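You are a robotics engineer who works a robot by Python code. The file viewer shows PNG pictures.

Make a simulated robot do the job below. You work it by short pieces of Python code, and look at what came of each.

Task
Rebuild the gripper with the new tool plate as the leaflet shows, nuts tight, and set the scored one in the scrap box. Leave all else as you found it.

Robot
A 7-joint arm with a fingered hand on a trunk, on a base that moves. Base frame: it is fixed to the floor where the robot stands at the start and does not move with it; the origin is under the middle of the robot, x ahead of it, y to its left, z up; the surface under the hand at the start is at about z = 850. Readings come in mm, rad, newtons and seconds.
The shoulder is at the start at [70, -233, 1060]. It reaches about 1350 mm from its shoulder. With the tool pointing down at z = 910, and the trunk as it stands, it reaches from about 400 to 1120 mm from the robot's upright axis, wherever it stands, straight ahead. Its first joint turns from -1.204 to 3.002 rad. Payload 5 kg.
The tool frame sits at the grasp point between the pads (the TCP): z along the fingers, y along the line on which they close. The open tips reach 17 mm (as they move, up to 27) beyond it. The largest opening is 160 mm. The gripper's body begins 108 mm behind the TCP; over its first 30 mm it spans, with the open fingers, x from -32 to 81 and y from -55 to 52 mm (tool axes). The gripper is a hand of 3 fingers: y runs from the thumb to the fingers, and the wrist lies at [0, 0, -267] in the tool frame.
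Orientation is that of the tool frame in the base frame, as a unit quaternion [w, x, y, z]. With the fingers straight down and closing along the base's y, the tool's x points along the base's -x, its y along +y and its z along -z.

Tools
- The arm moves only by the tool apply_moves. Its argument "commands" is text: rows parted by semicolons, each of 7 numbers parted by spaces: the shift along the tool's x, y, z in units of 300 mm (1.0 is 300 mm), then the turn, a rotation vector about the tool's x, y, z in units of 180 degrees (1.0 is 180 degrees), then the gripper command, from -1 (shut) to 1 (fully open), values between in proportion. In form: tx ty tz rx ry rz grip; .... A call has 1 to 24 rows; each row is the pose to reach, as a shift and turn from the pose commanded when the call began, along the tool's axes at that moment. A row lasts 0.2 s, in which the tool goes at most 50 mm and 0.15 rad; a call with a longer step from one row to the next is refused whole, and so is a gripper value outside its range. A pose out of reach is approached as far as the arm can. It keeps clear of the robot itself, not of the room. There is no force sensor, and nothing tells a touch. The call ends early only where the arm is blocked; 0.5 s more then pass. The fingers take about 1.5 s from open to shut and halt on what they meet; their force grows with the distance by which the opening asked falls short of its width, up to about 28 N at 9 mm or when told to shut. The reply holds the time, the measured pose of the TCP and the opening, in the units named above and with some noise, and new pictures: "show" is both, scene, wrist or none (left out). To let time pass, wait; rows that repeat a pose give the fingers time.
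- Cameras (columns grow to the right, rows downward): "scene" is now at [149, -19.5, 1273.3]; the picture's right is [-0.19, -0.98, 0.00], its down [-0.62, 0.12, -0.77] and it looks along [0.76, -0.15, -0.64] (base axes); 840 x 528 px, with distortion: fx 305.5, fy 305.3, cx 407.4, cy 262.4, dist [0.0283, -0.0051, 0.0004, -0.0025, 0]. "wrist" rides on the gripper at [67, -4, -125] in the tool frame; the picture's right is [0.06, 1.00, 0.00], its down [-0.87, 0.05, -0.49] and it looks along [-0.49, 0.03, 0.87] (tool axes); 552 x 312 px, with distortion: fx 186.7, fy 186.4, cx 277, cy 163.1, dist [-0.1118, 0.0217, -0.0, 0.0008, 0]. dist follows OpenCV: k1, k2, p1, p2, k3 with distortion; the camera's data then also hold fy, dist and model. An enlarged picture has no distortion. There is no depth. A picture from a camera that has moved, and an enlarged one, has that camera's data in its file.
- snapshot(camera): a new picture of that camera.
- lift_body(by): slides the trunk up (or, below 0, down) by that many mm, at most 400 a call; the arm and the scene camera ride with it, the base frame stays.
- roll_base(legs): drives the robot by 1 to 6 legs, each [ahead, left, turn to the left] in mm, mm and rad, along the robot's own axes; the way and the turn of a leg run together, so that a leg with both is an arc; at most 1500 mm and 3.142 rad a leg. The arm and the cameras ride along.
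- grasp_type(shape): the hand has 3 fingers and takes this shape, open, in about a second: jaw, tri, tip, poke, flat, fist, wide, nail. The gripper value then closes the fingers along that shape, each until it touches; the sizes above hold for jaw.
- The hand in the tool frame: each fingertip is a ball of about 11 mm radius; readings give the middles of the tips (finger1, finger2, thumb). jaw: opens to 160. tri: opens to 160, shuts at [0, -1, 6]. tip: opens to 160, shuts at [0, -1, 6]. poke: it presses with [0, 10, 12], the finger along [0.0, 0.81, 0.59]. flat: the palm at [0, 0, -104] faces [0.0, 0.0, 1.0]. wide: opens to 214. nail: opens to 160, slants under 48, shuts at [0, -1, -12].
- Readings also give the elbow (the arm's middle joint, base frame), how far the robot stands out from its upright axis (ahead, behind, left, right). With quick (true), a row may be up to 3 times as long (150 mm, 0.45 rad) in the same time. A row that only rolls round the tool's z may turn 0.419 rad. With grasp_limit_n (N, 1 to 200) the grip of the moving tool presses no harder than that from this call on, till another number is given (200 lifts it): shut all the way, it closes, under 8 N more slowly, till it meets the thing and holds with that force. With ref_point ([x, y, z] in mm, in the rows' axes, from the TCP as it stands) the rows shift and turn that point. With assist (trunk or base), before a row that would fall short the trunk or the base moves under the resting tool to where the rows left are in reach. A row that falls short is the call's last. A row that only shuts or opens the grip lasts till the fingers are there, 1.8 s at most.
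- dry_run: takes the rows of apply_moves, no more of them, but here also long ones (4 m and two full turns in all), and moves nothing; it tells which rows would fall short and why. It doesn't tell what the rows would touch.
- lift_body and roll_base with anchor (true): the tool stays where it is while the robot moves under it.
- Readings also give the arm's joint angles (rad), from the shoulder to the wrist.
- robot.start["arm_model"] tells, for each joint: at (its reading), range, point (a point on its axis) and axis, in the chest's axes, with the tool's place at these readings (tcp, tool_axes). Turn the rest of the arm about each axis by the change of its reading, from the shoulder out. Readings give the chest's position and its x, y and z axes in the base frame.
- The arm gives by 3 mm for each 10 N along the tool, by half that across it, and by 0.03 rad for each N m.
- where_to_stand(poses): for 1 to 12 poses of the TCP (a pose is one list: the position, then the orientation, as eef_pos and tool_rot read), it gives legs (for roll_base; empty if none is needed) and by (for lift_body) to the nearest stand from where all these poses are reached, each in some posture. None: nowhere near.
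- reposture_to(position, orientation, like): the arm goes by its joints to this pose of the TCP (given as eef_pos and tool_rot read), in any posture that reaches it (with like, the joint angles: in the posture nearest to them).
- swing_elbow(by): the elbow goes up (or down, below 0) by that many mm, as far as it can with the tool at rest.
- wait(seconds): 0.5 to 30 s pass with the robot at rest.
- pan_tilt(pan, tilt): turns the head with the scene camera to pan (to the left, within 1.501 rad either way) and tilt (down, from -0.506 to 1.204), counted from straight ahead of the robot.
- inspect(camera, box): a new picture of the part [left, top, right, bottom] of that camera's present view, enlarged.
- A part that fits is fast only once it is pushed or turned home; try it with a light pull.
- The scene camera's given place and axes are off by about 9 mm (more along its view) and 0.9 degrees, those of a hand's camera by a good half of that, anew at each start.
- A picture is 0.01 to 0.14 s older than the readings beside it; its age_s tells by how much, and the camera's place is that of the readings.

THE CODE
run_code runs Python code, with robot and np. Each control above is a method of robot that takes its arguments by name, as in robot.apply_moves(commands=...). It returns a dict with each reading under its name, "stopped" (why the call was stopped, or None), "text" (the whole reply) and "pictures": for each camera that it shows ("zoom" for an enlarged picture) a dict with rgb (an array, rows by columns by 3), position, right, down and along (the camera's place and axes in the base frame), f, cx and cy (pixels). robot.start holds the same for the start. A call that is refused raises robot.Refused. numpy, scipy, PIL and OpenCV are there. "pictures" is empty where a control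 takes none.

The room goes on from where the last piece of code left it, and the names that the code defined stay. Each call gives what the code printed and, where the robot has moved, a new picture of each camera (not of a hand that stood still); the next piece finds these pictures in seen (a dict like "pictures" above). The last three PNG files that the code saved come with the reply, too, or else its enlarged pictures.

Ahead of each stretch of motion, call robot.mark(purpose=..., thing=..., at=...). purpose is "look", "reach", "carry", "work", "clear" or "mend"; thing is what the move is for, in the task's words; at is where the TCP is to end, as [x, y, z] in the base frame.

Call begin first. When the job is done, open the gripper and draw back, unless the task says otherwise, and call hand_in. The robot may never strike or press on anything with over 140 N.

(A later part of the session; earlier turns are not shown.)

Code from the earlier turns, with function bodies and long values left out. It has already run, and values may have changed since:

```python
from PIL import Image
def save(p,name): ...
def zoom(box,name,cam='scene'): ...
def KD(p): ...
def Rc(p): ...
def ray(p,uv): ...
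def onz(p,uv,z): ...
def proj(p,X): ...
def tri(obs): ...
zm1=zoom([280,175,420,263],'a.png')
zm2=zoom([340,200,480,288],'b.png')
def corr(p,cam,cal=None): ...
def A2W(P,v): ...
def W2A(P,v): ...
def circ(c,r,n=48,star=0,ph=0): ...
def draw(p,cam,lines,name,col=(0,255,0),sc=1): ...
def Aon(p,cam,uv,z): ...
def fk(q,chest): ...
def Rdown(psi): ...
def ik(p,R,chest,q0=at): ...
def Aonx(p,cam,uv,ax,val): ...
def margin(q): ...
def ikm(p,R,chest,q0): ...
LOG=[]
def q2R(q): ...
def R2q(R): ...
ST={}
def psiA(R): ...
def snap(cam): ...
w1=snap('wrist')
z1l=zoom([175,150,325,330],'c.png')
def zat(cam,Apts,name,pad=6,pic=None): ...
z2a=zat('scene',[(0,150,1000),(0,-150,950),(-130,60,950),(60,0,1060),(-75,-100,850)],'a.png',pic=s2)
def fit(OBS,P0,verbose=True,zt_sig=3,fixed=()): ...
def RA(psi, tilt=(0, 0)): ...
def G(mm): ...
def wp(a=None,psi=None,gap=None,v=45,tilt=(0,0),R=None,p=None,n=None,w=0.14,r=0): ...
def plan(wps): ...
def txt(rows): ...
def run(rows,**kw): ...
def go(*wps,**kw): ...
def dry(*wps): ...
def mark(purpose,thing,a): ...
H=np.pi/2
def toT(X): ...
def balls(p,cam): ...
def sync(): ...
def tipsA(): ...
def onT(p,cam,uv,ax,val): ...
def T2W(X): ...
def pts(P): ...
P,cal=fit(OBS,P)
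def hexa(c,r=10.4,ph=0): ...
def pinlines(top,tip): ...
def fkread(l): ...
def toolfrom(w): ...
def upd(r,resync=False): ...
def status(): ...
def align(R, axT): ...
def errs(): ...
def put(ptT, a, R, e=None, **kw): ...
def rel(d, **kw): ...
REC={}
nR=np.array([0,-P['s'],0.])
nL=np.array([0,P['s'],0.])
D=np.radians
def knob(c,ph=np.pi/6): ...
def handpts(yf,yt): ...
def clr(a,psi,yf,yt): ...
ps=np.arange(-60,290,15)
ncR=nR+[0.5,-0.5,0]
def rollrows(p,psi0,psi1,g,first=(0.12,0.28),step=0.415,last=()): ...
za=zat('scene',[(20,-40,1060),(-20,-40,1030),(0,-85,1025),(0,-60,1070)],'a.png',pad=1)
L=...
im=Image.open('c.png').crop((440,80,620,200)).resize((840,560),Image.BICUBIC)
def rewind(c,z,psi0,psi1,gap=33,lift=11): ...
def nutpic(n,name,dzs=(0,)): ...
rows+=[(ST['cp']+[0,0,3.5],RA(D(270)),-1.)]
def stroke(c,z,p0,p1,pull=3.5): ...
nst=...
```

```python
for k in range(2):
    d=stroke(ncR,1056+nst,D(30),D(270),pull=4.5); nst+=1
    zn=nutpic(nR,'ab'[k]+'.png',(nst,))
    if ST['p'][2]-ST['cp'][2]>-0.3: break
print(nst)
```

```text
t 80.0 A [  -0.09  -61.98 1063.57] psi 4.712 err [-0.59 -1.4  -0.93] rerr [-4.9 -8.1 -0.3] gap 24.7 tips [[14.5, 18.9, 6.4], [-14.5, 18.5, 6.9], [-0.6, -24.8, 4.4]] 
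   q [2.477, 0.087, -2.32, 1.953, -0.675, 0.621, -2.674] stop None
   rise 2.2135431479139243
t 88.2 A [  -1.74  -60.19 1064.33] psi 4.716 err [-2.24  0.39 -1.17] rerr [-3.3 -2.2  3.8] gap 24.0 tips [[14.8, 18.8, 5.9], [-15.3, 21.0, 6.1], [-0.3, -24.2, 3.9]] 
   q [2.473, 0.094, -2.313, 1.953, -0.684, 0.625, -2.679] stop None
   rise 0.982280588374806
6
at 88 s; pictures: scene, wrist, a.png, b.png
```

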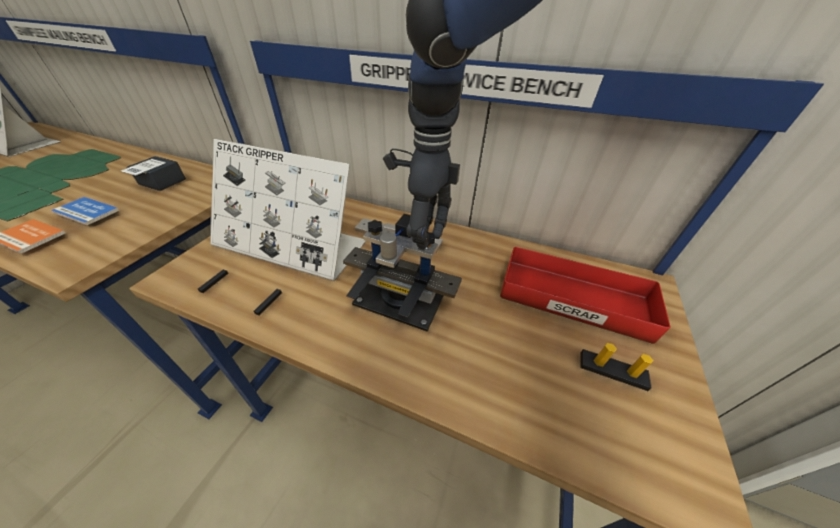

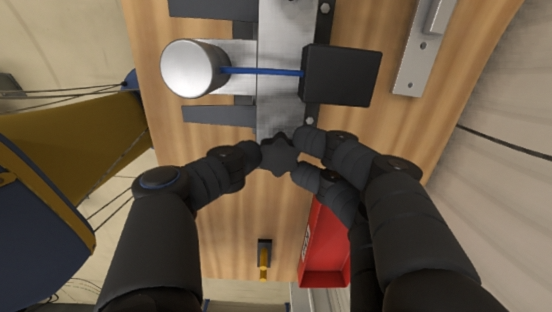

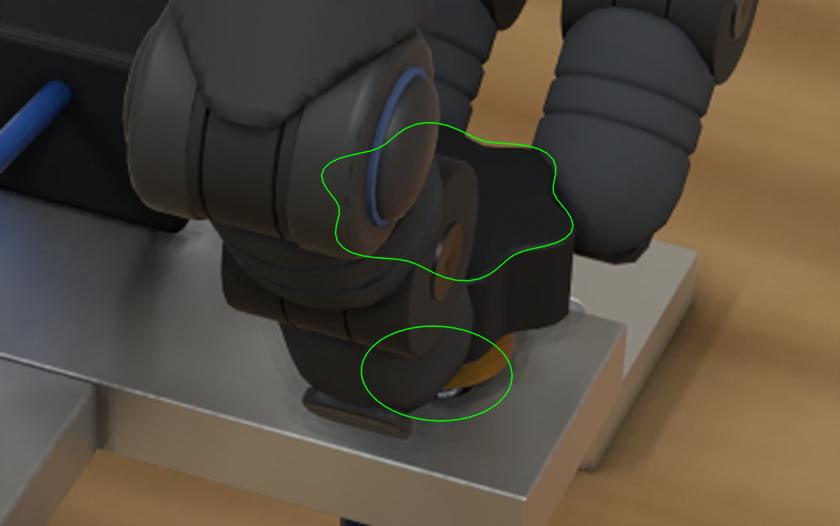

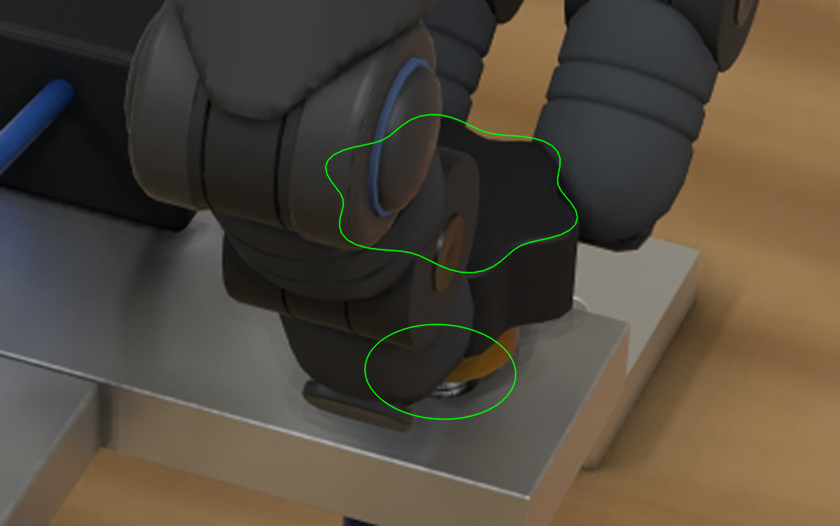

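```python
for nm,n in(('R',nR),('L',nL)):
    for lab,z,yf,yt in(('shut',1063,20.5,24.5),('open',1063,27,28),('open+11',1074,27,28)):
        print(nm,lab,np.array([clr(n+[0,0,z],D(p),yf,yt) for p in ps]).round().astype(int))
turnR=6*240
d=stroke(ncR,1062.5,D(-30),D(270),pull=5); turnR+=300
zn=nutpic(nR,'a.png',(turnR/360*1.43,))
```

```text
R shut [ 4  1  3  5  2  2  7 12  9 11 19 24 17 11  7  5  9 15 12 11 15 23 17 10]
R open [ 2 -2 -1  1 -2 -1  3  6  3  8 18 24 16  9  4  2  7 14 10  8 13 22 17  8]
R open+11 [ 8  5  7  9  6  6  8 10  7 11 20 26 19 14 10  9 11 17 17 16 20 25 18 12]
L shut [15 11 12 15  9  5  7 11 17 24 19 11  9 12  7  2  2  5  3  1  4 10 17 23]
L open [13  8 10 14  7  2  4  9 16 24 18  8  3  6  3 -1 -2  1 -1 -2  2  8 17 22]
L open+11 [20 16 17 17 11  9 10 14 19 26 20 11  7 10  8  6  6  9  7  5  8 12 18 25]
t 97.2 A [  -2.19  -60.89 1067.59] psi 4.708 err [-2.69 -0.31  0.09] rerr [ 0.2 -1.7 -4.4] gap 23.7 tips [[15.3, 19.9, 4.5], [-15.3, 21.0, 6.1], [0.1, -23.4, 4.0]] 
   q [2.564, 0.01, -2.443, 1.962, -0.476, 0.658, -2.604] stop None
   rise 3.20190113664853
at 97 s; pictures: scene, wrist, a.png
```

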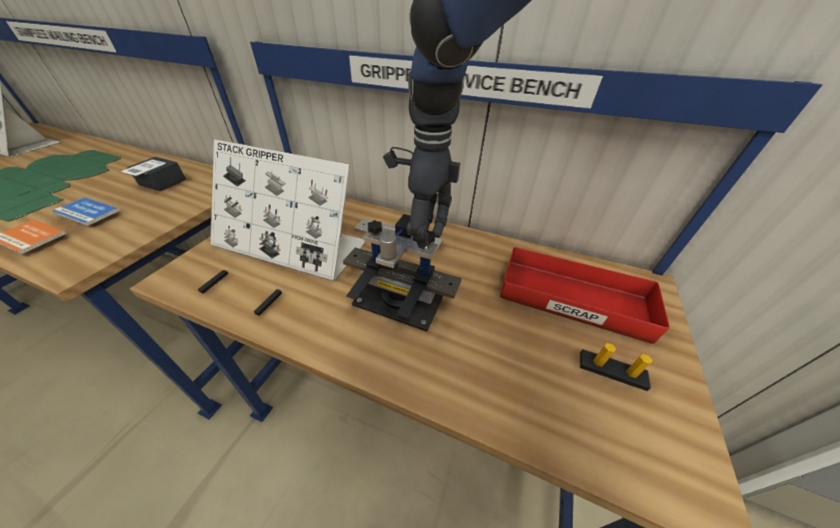

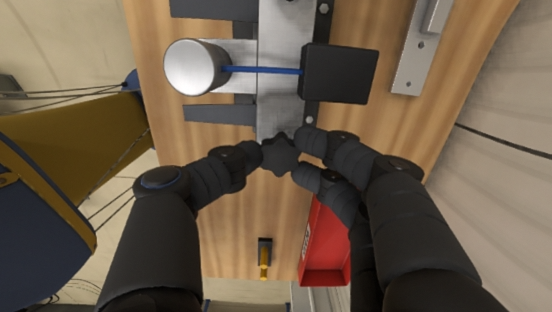

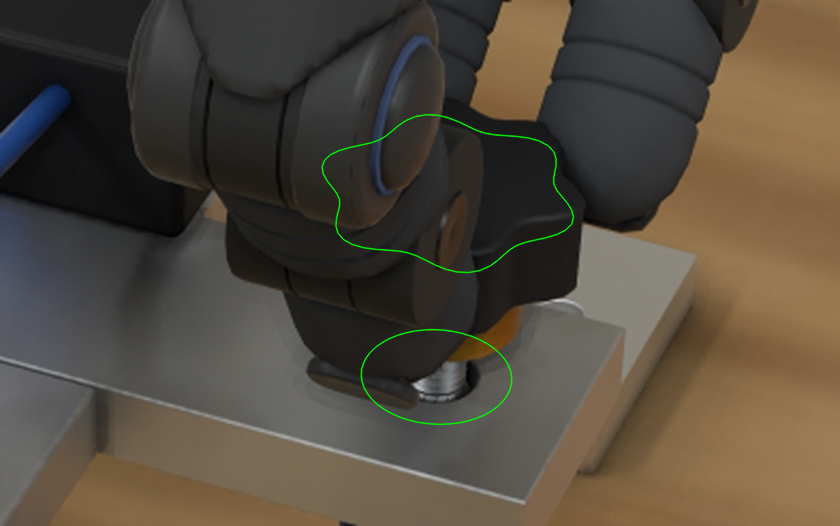

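```python
zw=zoom([230,110,330,200],'b.png','wrist')
NR=np.array([140,-170,P['zt']]); NL=np.array([140,-95,P['zt']])
mark('carry','right nut',NR+[0,0,27])
go(rel((0,0,10),v=5),wp(ncR+[0,0,1110],D(255),v=20,r=20),wp((90,-160,1090),D(195),r=50),wp(NR+[0,0,80],D(120),r=15),wp(NR+[0,0,36],v=15))
za=zat('scene',[NR+(30,0,60),NR+(-30,0,-5),NR+(0,40,0),NR+(0,-40,0)],'a.png',pad=2)
zw=zoom([230,110,330,200],'b.png','wrist')
zs=zat('scene',[nR+(20,20,1055),nR+(-20,20,1025),nR+(0,-25,1020),nR+(0,0,1060)],'c.png',pad=1)
```

```text
t 103.2 A [ 138.85 -170.02  889.  ] psi 2.098 err [-1.15 -0.02  2.91] rerr [ 2.  -0.2  4. ] gap 23.8 tips [[15.0, 20.2, 5.7], [-15.3, 21.0, 6.1], [0.1, -23.4, 4.0]] 
   q [2.028, 0.361, -2.215, 1.794, -1.025, 0.309, -0.48] stop None
at 103 s; pictures: scene, wrist, a.png, b.png, c.png
```

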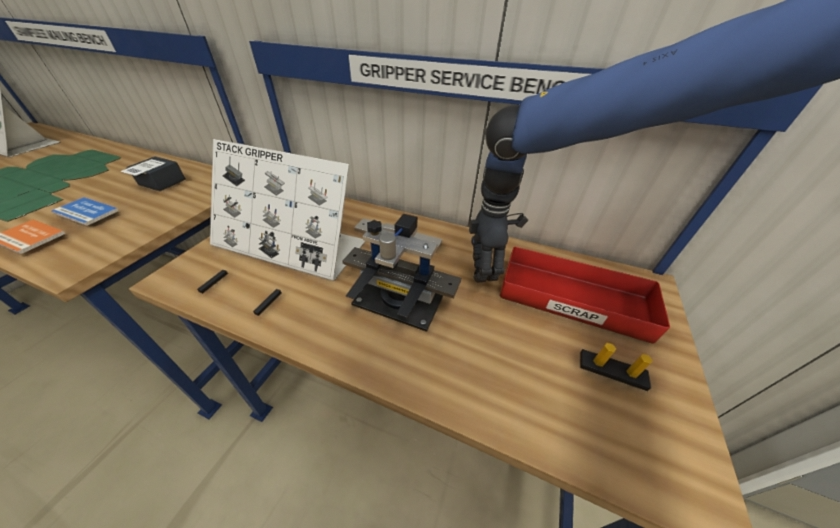

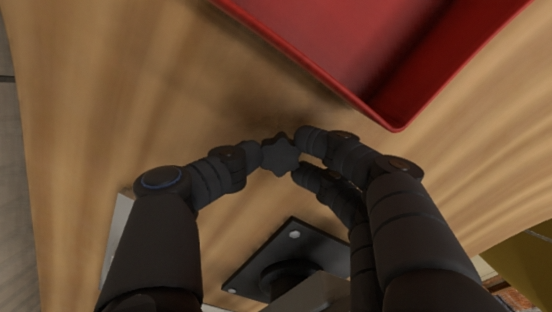

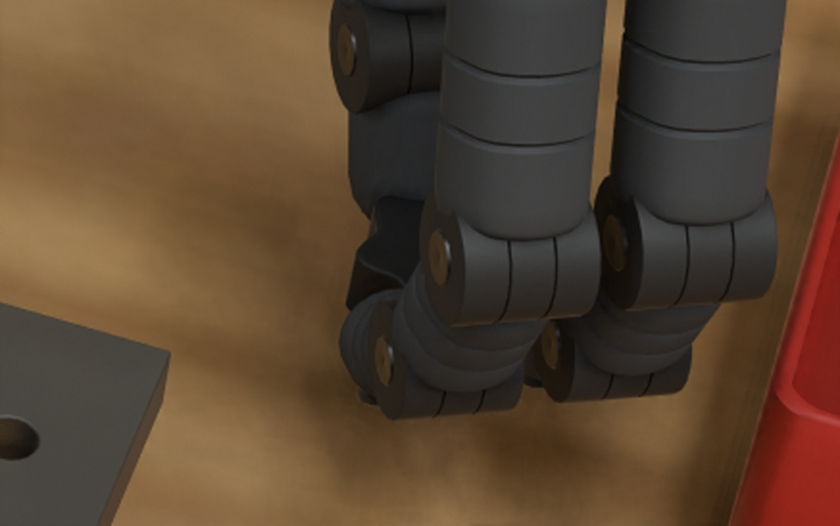

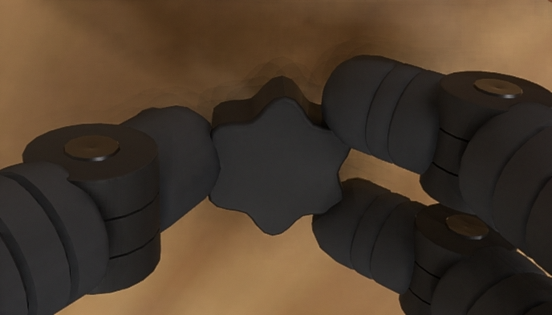

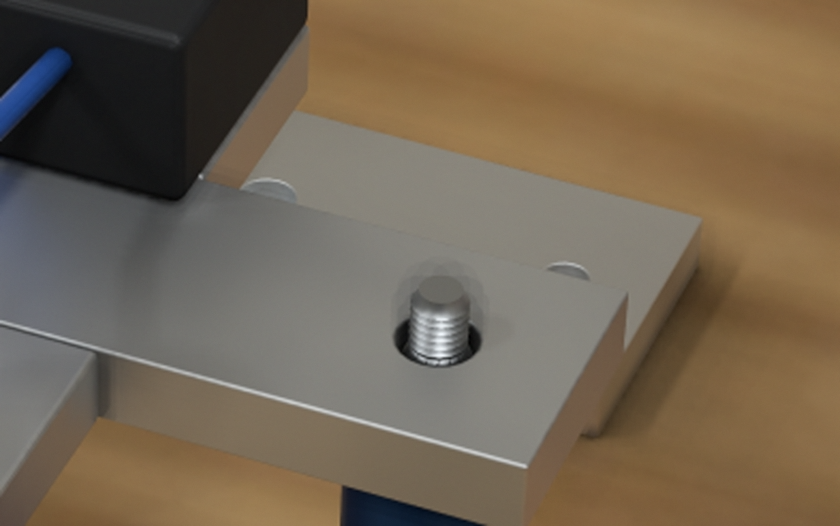

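```python
kuv=[(287,98),(349,151),(336,205),(273,235),(209,195),(217,128)]
go(rel((0,0,-8),n=2),rel((0,0,-11.5),n=2))
REC['nutR']=dict(cp=ST['cp'].copy(),cR=ST['cR'].copy(),p=ST['p'].copy(),R=ST['R'].copy())
zw=zoom([230,110,330,200],'b.png','wrist')
mark('clear','right nut',NR+[0,0,70])
go(wp(gap=35,n=1))
zw=zoom([230,110,330,200],'c.png','wrist')
ncL=nL+[0.5,-0.3,0]
mark('reach','left nut',nL+[0,0,1057])
go(rel((0,0,25),v=15),wp(NR+[0,10,170],D(90),r=50),wp((70,-40,1130),D(30),r=50),wp(ncL+[0,0,1115],D(-20),r=15),wp(ncL+[0,0,1075],D(-30),gap=33,v=20))
za=zat('scene',[NR+(30,0,60),NR+(-30,0,-5),NR+(0,40,0),NR+(0,-40,0)],'a.png',pad=2)
zw=zoom([190,90,370,230],'b.png','wrist')
draw(zw,'wrist',[A2W(P,knob(nL+[0,0,P['zk']]))]+balls(zw,'wrist'),'b.png',sc=1.6)
```

```text
t 104.4 A [ 139.08 -170.24  876.68] psi 2.096 err [-0.92 -0.24  2.08] rerr [ 3.1 -2.5  1.3] gap 23.8 tips [[15.0, 20.2, 5.7], [-15.3, 21.0, 6.1], [0.1, -23.4, 4.0]] 
   q [2.014, 0.361, -2.218, 1.791, -1.018, 0.295, -0.482] stop None
t 105.8 A [ 139.07 -170.22  877.08] psi 2.096 err [-0.93 -0.22  2.48] rerr [ 3.4 -3.2  1.2] gap 34.3 tips [[15.0, 26.7, 6.5], [-15.5, 28.6, 5.9], [-0.3, -28.5, 5.4]] 
   q [2.014, 0.361, -2.218, 1.791, -1.018, 0.295, -0.482] stop None
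t 110.9 A [  -0.15   60.32 1076.53] psi -0.522 err [-0.65  0.55  1.53] rerr [-5.9 -2.5  1.8] gap 33.6 tips [[15.0, 26.7, 6.5], [-15.3, 27.1, 5.5], [0.0, -27.9, 4.5]] 
   q [2.162, 0.047, -1.897, 1.681, -1.215, 0.552, 2.391] stop None
at 111 s; pictures: scene, wrist, c.png, a.png, b.png
```

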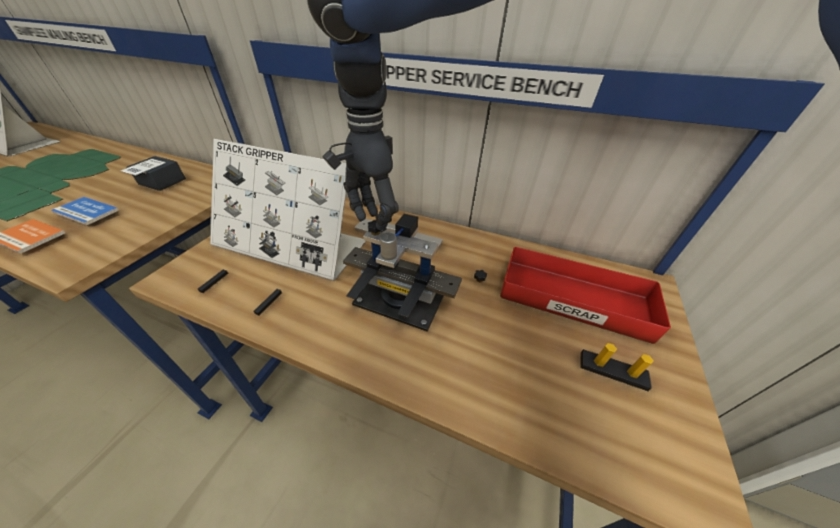

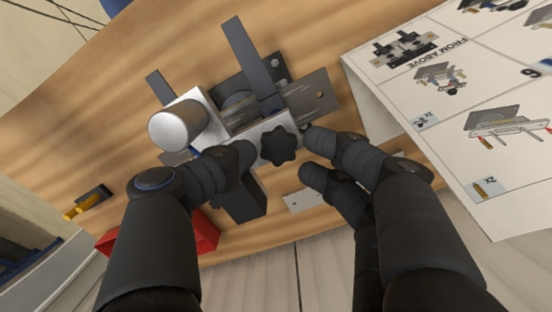

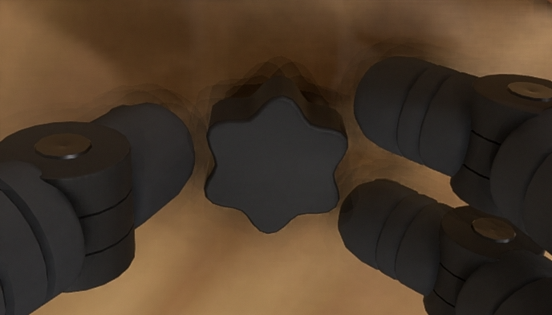

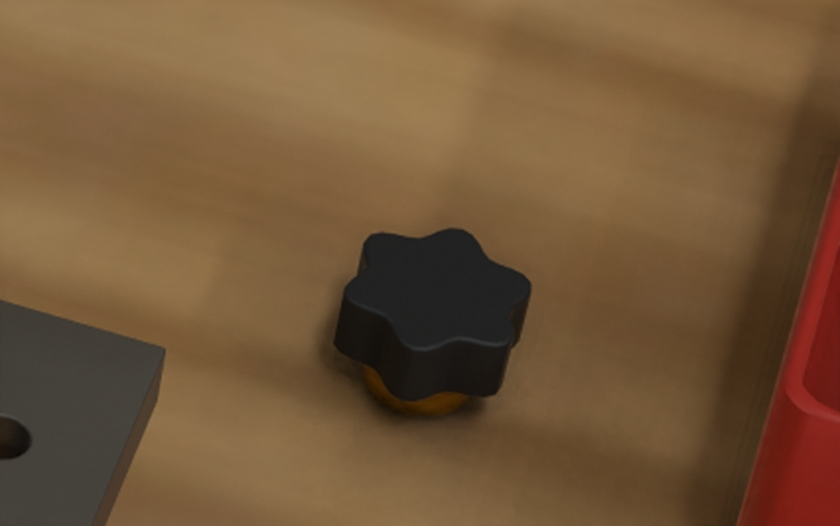

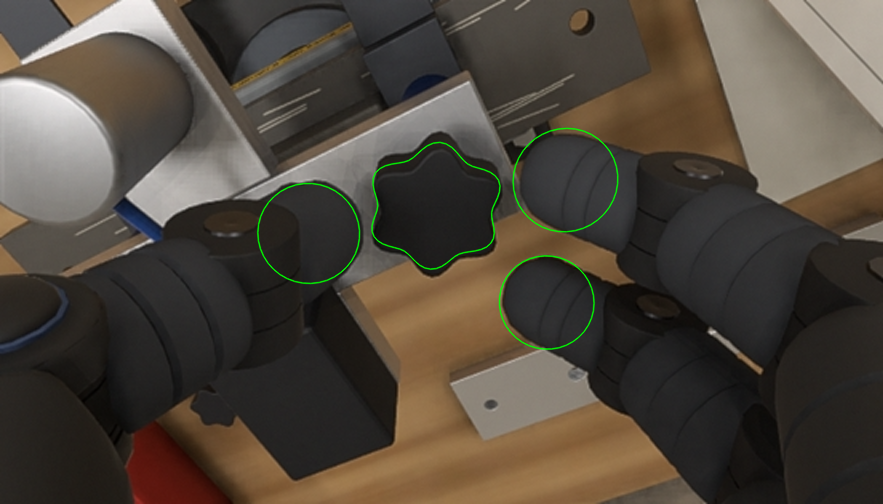

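```python
ncL=nL+[1.0,0.0,0]
go(wp(ncL+[0,0,1065],v=12),wp(ncL+[0,0,1056.5],v=9),wp(gap=0,n=1),wp(n=1))
mark('work','left nut',nL+[0,0,1057])
run(rollrows(ST['cp'],D(-30),D(150),-1.0)); status(); turnL=180
for k in range(3):
    z=1056.5+turnL/360*1.45
    run(rewind(ncL,z,D(150),D(-30))+rollrows(A2W(P,ncL+[0,0,z]),D(-30),D(150),-1.0,first=(.2,))); turnL+=180; status()
zn=nutpic(nL,'a.png',(turnL/360*1.45,))
zw=zoom([210,100,350,220],'b.png','wrist')
```

```text
t 112.9 A [  -1.37   60.23 1058.2 ] psi -0.529 err [-2.37  0.15  1.7 ] rerr [-5.  -0.8 -5.7] gap 25.6 tips [[15.0, 19.2, 5.5], [-15.3, 20.5, 6.7], [-1.0, -23.0, 3.9]] 
   q [2.138, 0.045, -1.902, 1.688, -1.21, 0.524, 2.405] stop None
t 115.3 A [  -0.08   60.2  1057.79] psi 2.626 err [-1.08  0.12  1.29] rerr [-1.6 -2.7  8.1] gap 25.6 tips [[15.0, 19.2, 5.5], [-15.3, 20.5, 6.7], [-1.0, -23.0, 3.9]] 
   q [2.45, -0.117, -2.325, 1.751, -0.578, 0.717, -0.492] stop None
t 121.3 A [  -1.     60.88 1058.09] psi 2.621 err [-2.    0.8   0.86] rerr [-1.1 -1.3  2.9] gap 25.9 tips [[15.5, 20.0, 5.6], [-15.1, 19.0, 5.2], [-1.0, -23.0, 3.9]] 
   q [2.438, -0.106, -2.309, 1.749, -0.604, 0.714, -0.503] stop None
t 127.6 A [  -0.22   59.8  1060.17] psi 2.619 err [-1.22 -0.28  2.22] rerr [-4.6 -1.5  1. ] gap 24.4 tips [[14.6, 16.8, 5.4], [-15.6, 19.4, 6.2], [-0.8, -26.0, 4.3]] 
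   q [2.429, -0.099, -2.293, 1.745, -0.637, 0.712, -0.515] stop None
t 134.4 A [   1.03   58.4  1059.41] psi 2.616 err [ 0.03 -1.68  0.73] rerr [-5.4  1.2 -2.4] gap 24.2 tips [[14.6, 16.8, 5.4], [-15.7, 18.0, 5.4], [-0.8, -26.0, 4.3]] 
   q [2.426, -0.098, -2.288, 1.742, -0.644, 0.717, -0.517] stop None
at 134 s; pictures: scene, wrist, a.png, b.png
```

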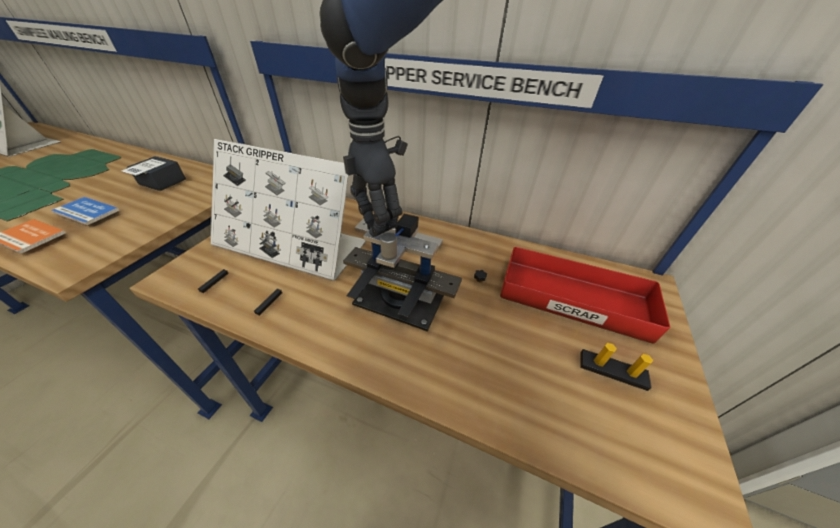

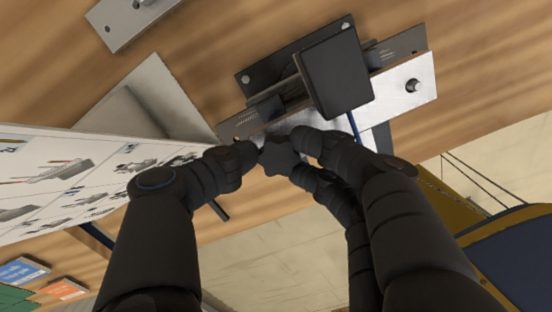

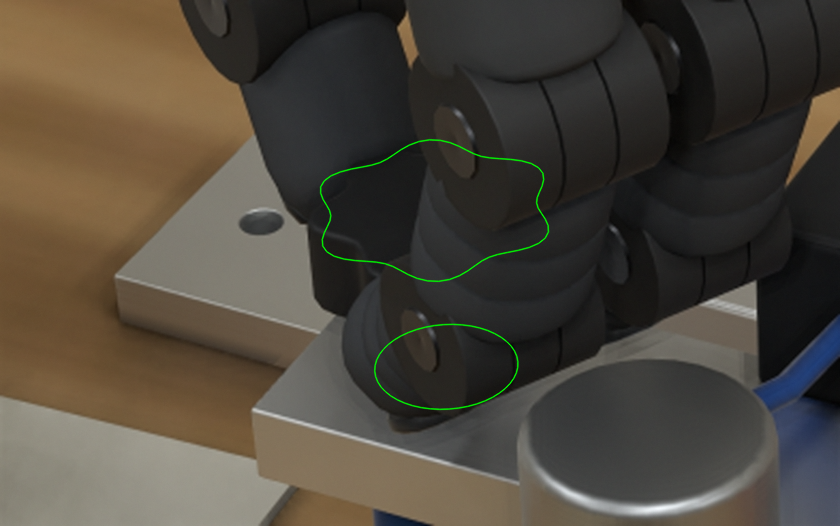

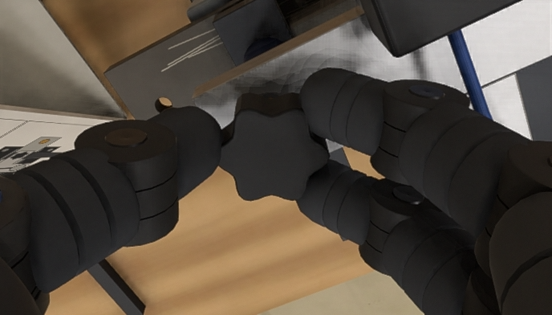

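```python
ncL=nL+[0.8,0.3,0]
for k in range(3):
    z=1056.5+turnL/360*1.45
    run(rewind(ncL,z,D(150),D(-30),gap=35)+rollrows(A2W(P,ncL+[0,0,z]),D(-30),D(150),-1.0,first=(.2,))); turnL+=180; status()
zn=nutpic(nL,'a.png',(turnL/360*1.45,))
zw=zoom([210,100,350,220],'b.png','wrist')
print(turnL)
E=np.array([np.r_[W2A(P,l['p'])-W2A(P,l['cp'])] for l in LOG if 'cp' in l]); print(E[-24:].mean(0),E[-24:].std(0))
```

```text
t 141.0 A [   0.97   58.63 1061.13] psi 2.617 err [ 0.17 -1.75  1.73] rerr [-5.6 -1.8 -1.4] gap 23.2 tips [[14.6, 16.8, 5.4], [-15.7, 18.0, 5.4], [-0.8, -26.0, 4.3]] 
   q [2.424, -0.096, -2.286, 1.742, -0.651, 0.716, -0.52] stop None
t 147.5 A [  -0.51   59.44 1061.79] psi 2.620 err [-1.31 -0.94  1.67] rerr [-2.1 -2.5  2.1] gap 25.1 tips [[14.9, 17.9, 5.6], [-15.7, 18.0, 5.4], [-0.8, -26.0, 4.3]] 
   q [2.464, -0.124, -2.337, 1.751, -0.557, 0.73, -0.478] stop None
t 153.9 A [  -0.57   59.46 1061.47] psi 2.616 err [-1.37 -0.92  0.62] rerr [-9.6  2.5 -1.6] gap 22.3 tips [[14.7, 18.2, 6.3], [-15.2, 16.3, 6.7], [0.8, -27.3, 4.0]] 
   q [2.457, -0.12, -2.33, 1.747, -0.572, 0.737, -0.485] stop None
1260
[-1.24 -0.03  0.95] [0.84 0.85 1.3 ]
at 154 s; pictures: scene, wrist, a.png, b.png
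```

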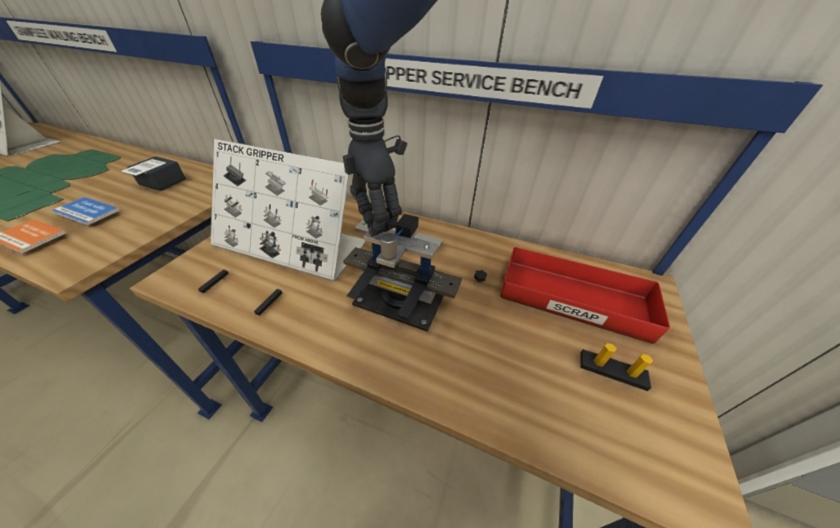

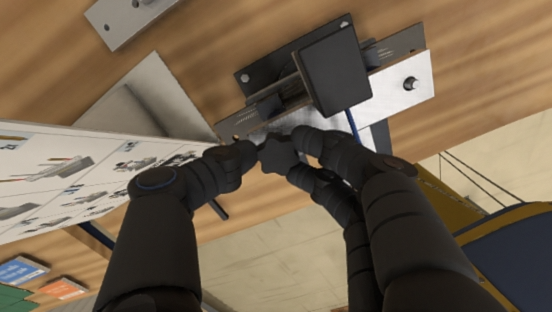

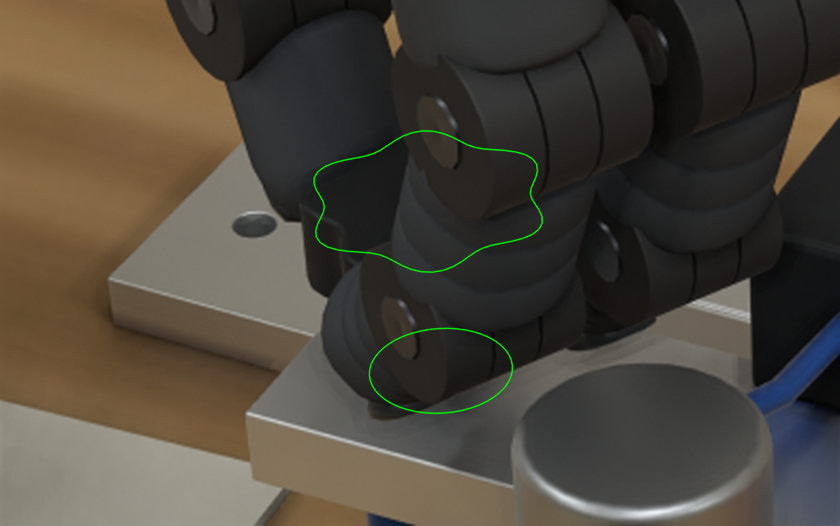

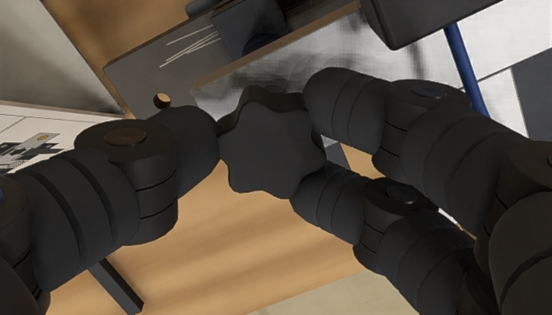

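```python
run(rewind(ncL,1062.7,D(150),D(-30),gap=35)); status()
run(rollrows(ST['cp'],D(-30),D(270),-1.0,first=(.2,))+[(ST['cp']+[0,0,5.],RA(D(270)),-1.)]); turnL+=300; status()
zn=nutpic(nL,'a.png',(turnL/360*1.45,))
zw=zoom([210,100,350,220],'b.png','wrist')
```

```text
t 158.7 A [   1.38   60.91 1065.59] psi -0.522 err [0.58 0.53 2.89] rerr [ 2.1 -0.9  1.9] gap 26.9 tips [[15.0, 19.1, 6.7], [-15.0, 16.6, 7.1], [-0.5, -30.9, 5.0]] 
   q [2.142, 0.051, -1.894, 1.682, -1.215, 0.527, 2.393] stop None
t 162.2 A [  -1.42   61.23 1069.44] psi 4.712 err [-2.22  0.85  1.74] rerr [-4.9 -3.4 -0.5] gap 24.9 tips [[15.7, 16.4, 5.6], [-14.3, 15.9, 7.1], [-0.5, -27.0, 3.8]] 
   q [2.559, -0.208, -2.471, 1.759, -0.305, 0.775, -2.454] stop None
at 162 s; pictures: scene, wrist, a.png, b.png
```

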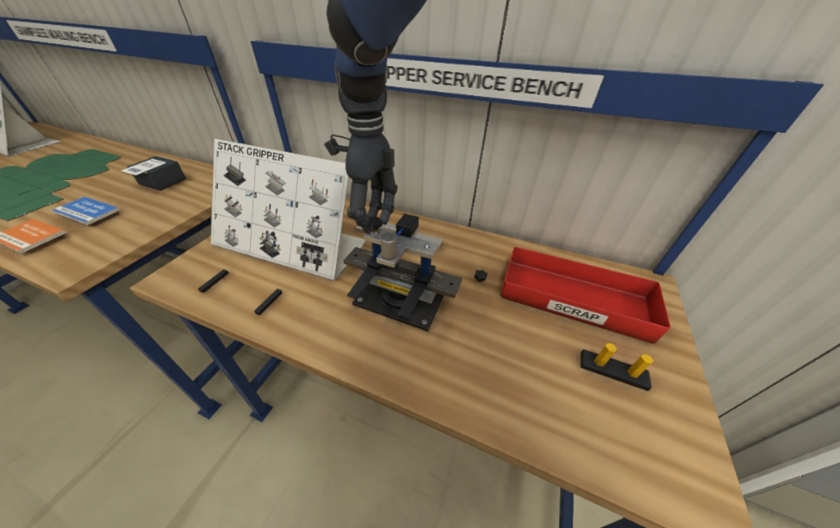

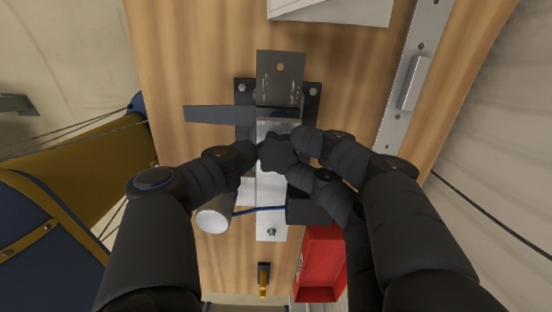

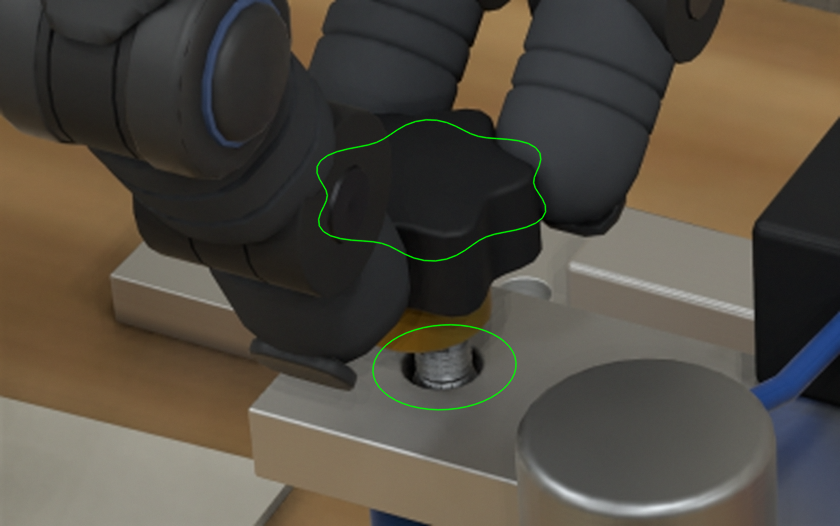

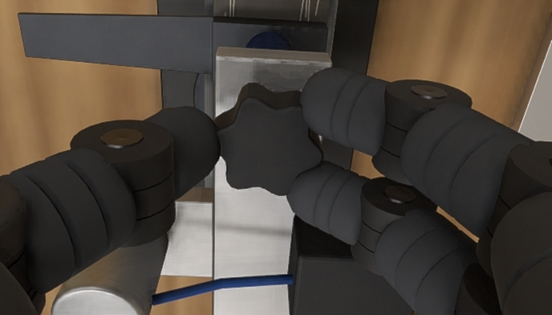

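```python
mark('carry','left nut',NL+[0,0,27])
go(rel((0,0,10),v=5),wp(ncL+[0,0,1115],D(255),v=20,r=20),wp((110,-50,1105),D(195),r=50),wp(NL+[0,0,90],D(120),r=15),wp(NL+[0,0,36],v=15))
zw=zoom([230,110,330,200],'b.png','wrist')
za=zat('scene',[NL+(30,0,60),NL+(-30,0,-5),NL+(0,40,0),NL+(0,-100,0)],'a.png',pad=2)
keep=(ST['p'],ST['R']); ST['p'],ST['R']=toolfrom(w1)
for n,uv,x in [('th DIP',(712,157),11.2),('th PIP',(652,96),9),('f DIP',(377,146),25.4),('f PIP',(373,77),27)]: print(n,onT(z1l,'scene',uv,0,x))
ST['p'],ST['R']=keep
def knobfit(z,uvs):
    best=None
    for zz in np.arange(-6,10,.25):
        t=np.array([onT(z,'wrist',uv,2,zz) for uv in uvs]); r=np.linalg.norm(t-t.mean(0),axis=1).mean()
        if best is None or abs(r-17.1)<best[0]: best=(abs(r-17.1),t.mean(0))
    return best[1]
print(knobfit(zw,kuv))
```

```text
t 168.4 A [139.4  -94.93 888.74] psi 2.090 err [-0.6   0.07  2.65] rerr [-1.9  1.4 -4.4] gap 24.1 tips [[15.7, 16.4, 5.6], [-15.6, 13.9, 6.2], [0.2, -27.9, 4.0]] 
   q [2.016, 0.232, -2.204, 1.696, -1.005, 0.361, -0.426] stop None
th DIP [ 11.2  -95.14 -22.14]
th PIP [  9.   -66.65 -52.95]
f DIP [ 25.4   88.62 -16.99]
f PIP [ 27.    73.12 -59.1 ]
[-3.2   2.22  7.  ]
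at 168 s; pictures: scene, wrist, b.png, a.png
```

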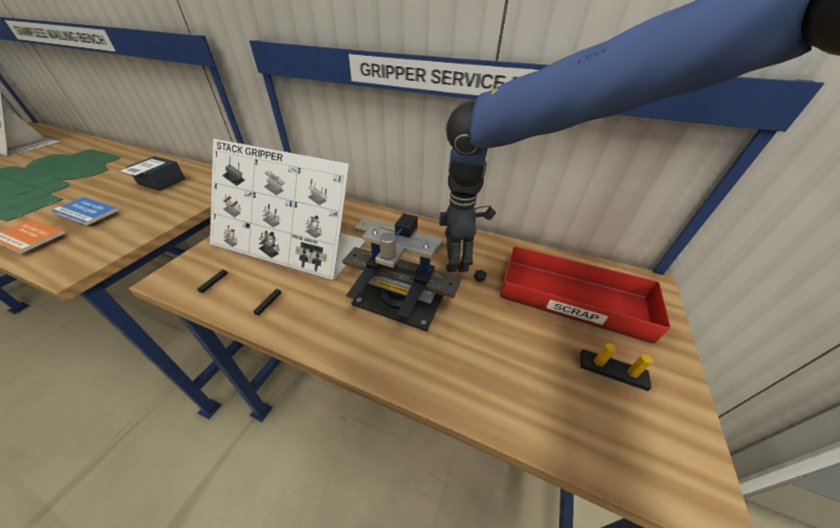

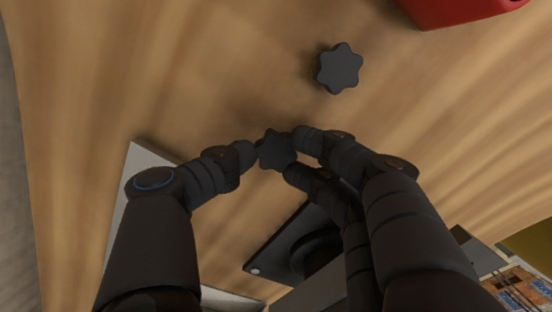

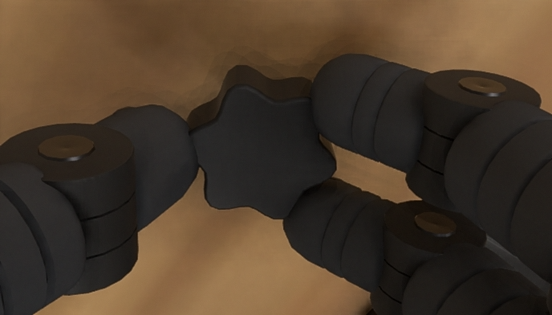

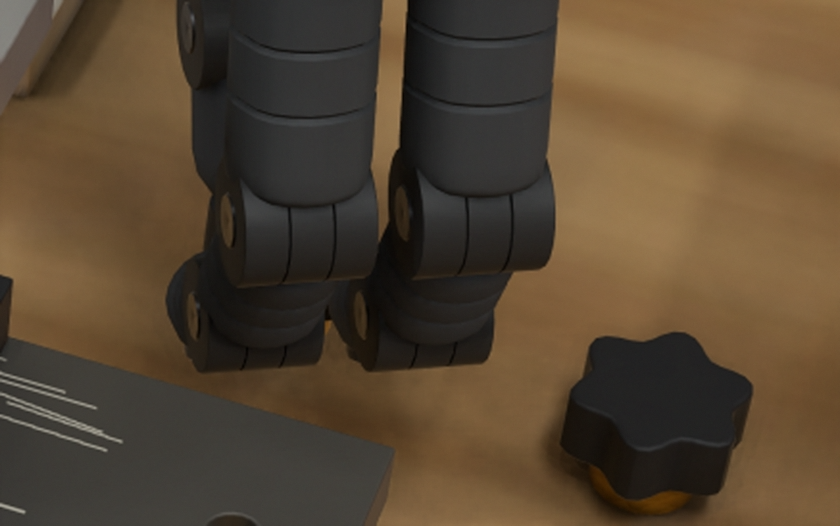

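```python
go(rel((0,0,-7.5),n=2),rel((0,0,-11),n=2))
REC['nutL']=dict(cp=ST['cp'].copy(),cR=ST['cR'].copy(),p=ST['p'].copy(),R=ST['R'].copy())
mark('clear','left nut',NL+[0,0,70])
go(wp(gap=38,n=1))
E0=np.array([-1.0,0,1.6])   # standing offset of the reached pose from the commanded one
bg=np.array([-2.5,0,1055])
mark('reach','bridge',bg)
go(rel((0,0,30),v=15),wp(NL+[-5,0,230],D(105),gap=70,r=60),wp(bg+[0,0,75]-E0,H,gap=148,r=25),wp(bg+[0,0,25]-E0,v=20))
za=zat('scene',[(90,0,1090),(-100,0,1010),(0,90,1020),(0,-90,1010)],'a.png',pad=2)
zw=zoom([130,20,420,260],'b.png','wrist')
zn=zat('scene',[NL+(30,30,30),NL+(-30,30,-5),NR+(0,-30,0)],'c.png',pad=2)
```

```text
t 169.7 A [139.77 -94.03 878.59] psi 2.089 err [-0.23  0.97  3.49] rerr [-0.2 -0.  -5.2] gap 24.2 tips [[15.7, 16.4, 5.6], [-15.6, 13.9, 6.2], [0.2, -27.9, 4.0]] 
   q [2.0, 0.23, -2.208, 1.693, -1.0, 0.347, -0.426] stop None
t 171.0 A [139.75 -94.03 878.1 ] psi 2.089 err [-0.25  0.97  3.  ] rerr [-0.1  0.1 -5.1] gap 39.8 tips [[15.2, 29.7, 5.4], [-15.0, 28.6, 5.6], [-0.6, -31.5, 3.6]] 
   q [2.0, 0.23, -2.208, 1.693, -1.0, 0.347, -0.426] stop None
t 174.1 A [  -2.56    1.33 1078.51] psi 1.567 err [-1.06  1.33  0.11] rerr [ 1.7 -1.1 -3.5] gap 146.9 tips [[14.8, 84.1, 6.6], [-14.5, 83.2, 5.7], [-0.3, -87.2, 5.5]] 
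   q [2.185, 0.148, -1.908, 1.803, -1.199, 0.532, 0.319] stop None
at 174 s; pictures: scene, wrist, a.png, b.png, c.png
```

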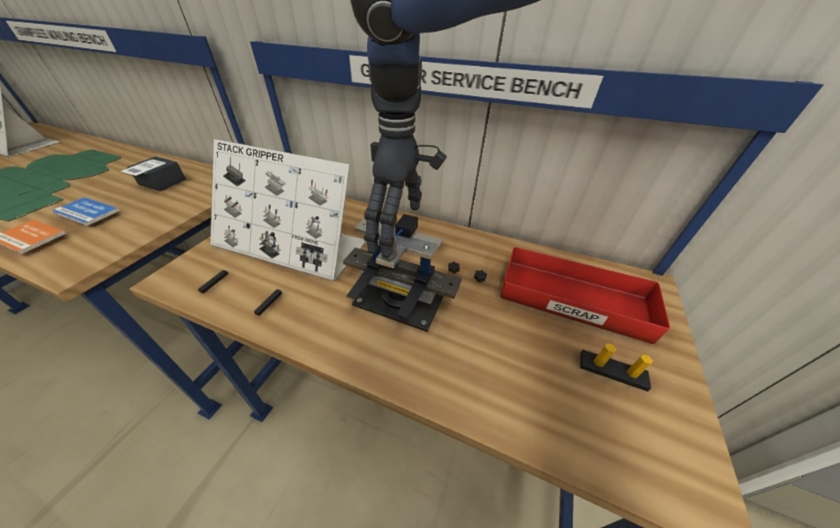

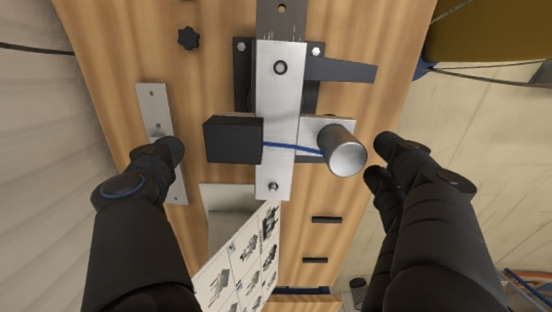

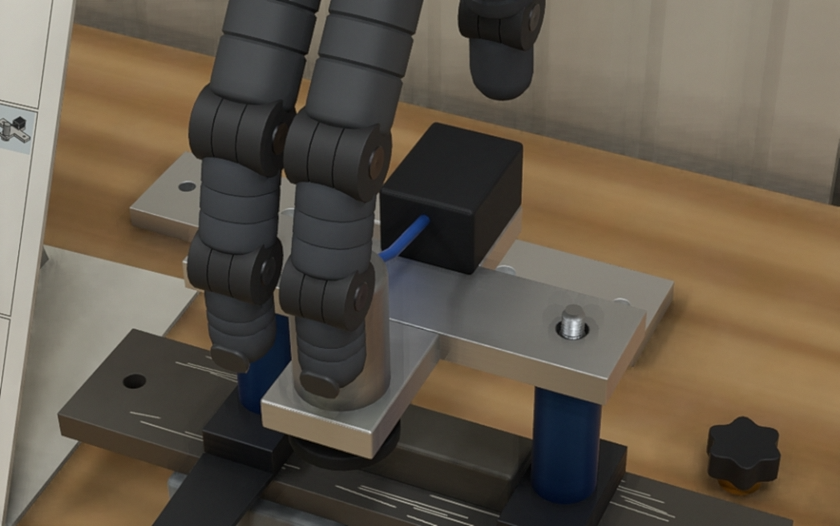

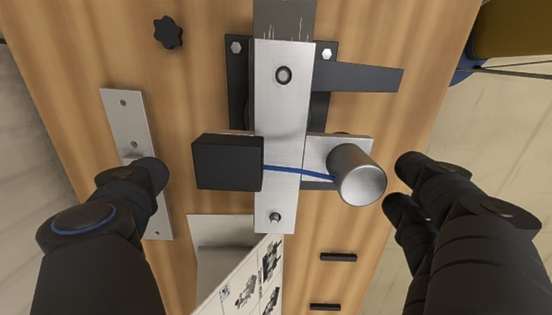

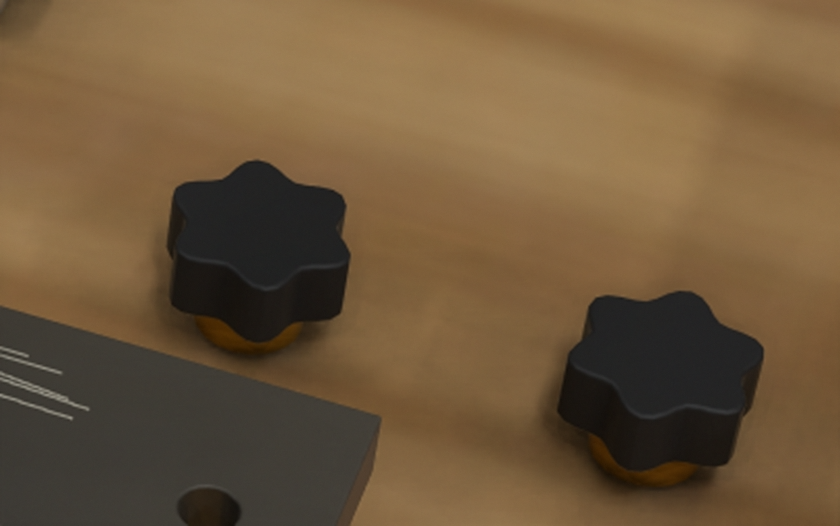

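```python
znuts=zn
zsR=zoom([245,30,320,95],'b.png','wrist'); zsL=zoom([240,160,310,210],'c.png','wrist')
go(wp(bg-E0,gap=142,v=13),wp(gap=0,n=1),wp(n=1))
REC['bridge0']=dict(cp=ST['cp'].copy(),cR=ST['cR'].copy(),p=ST['p'].copy(),R=ST['R'].copy())
wb0=ST['w']
mark('carry','bridge',bg+[0,0,35])
go(rel((0,0,12),v=4),rel((0,0,35),v=8))
zb=zat('scene',[(70,0,1110),(-100,0,1020),(0,90,1020),(0,-90,1010)],'a.png',pad=2)
```

```text
t 176.5 A [  -2.35    0.05 1053.69] psi 1.564 err [-0.85  0.05  0.29] rerr [ 1.4 -2.1 -6.6] gap 119.4 tips [[15.0, 72.0, 7.4], [-14.1, 69.2, 6.2], [-0.4, -71.1, 5.7]] 
   q [2.155, 0.148, -1.916, 1.813, -1.187, 0.496, 0.33] stop None
t 178.2 A [  -2.75   -0.78 1090.89] psi 1.568 err [-1.25 -0.78  2.49] rerr [-0.1 -1.4 -2.7] gap 118.9 tips [[15.0, 72.0, 7.4], [-15.0, 68.2, 5.9], [-0.4, -71.1, 5.7]] 
   q [2.203, 0.15, -1.904, 1.798, -1.204, 0.552, 0.312] stop None
at 178 s; pictures: scene, wrist, b.png, c.png, a.png
```

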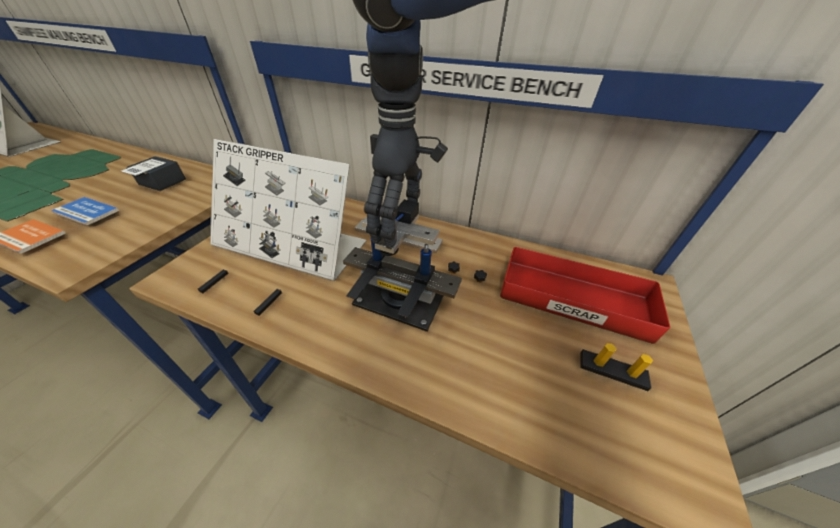

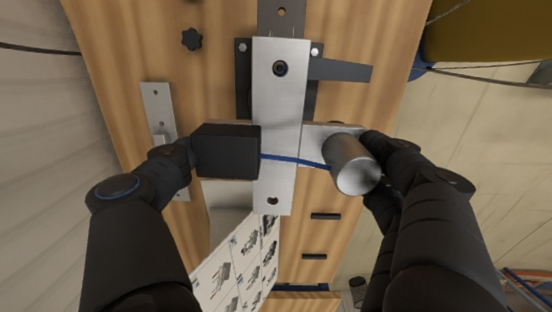

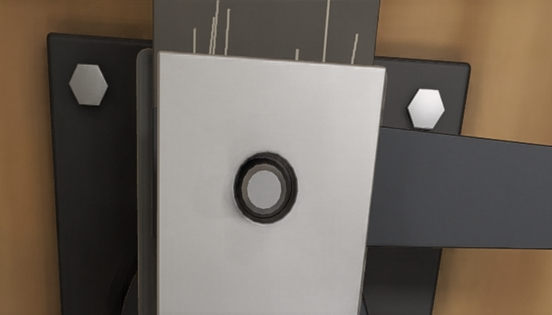

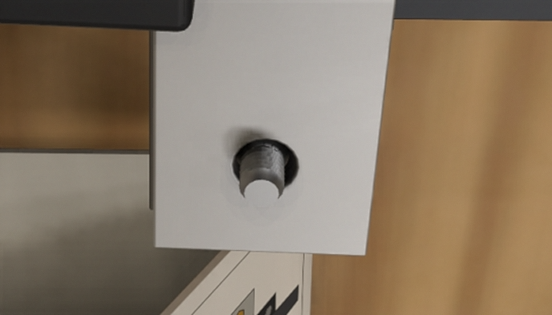

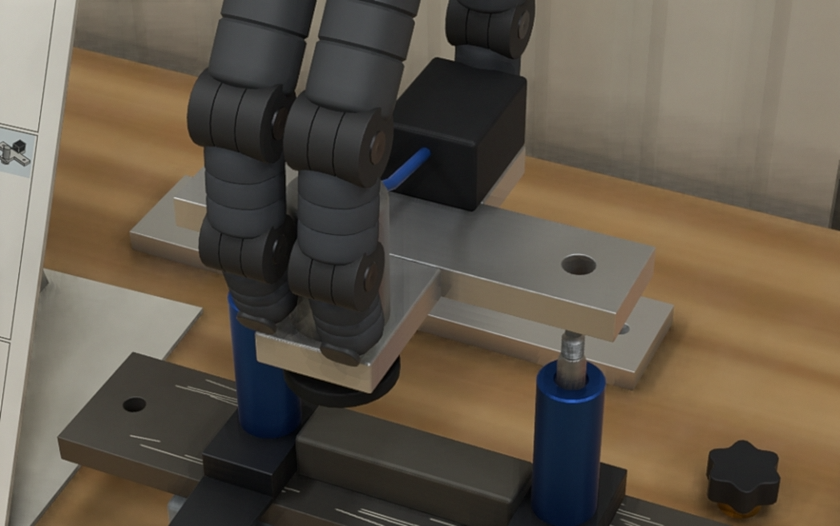

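```python
L=[A2W(P,circ((-53.5,0,1008.5),18)),A2W(P,circ((-53.5,0,1031.3),16)),A2W(P,circ((-53.5,0,1073),16)),A2W(P,[(20,-17.3,1020.2),(60.2,-17.3,1020.2),(60.2,-17.3,1031.3),(20,-17.3,1031.3)])]
draw(zm2,'scene',L,'a.png');draw(zm1,'scene',L,'b.png')
zst=zat('scene',[nR+(15,15,1045),nR+(-15,15,1005),nR+(0,-18,1000),nR+(0,0,1050)],'c.png',pad=1)
```

```text
at 178 s; pictures: a.png, b.png, c.png
```

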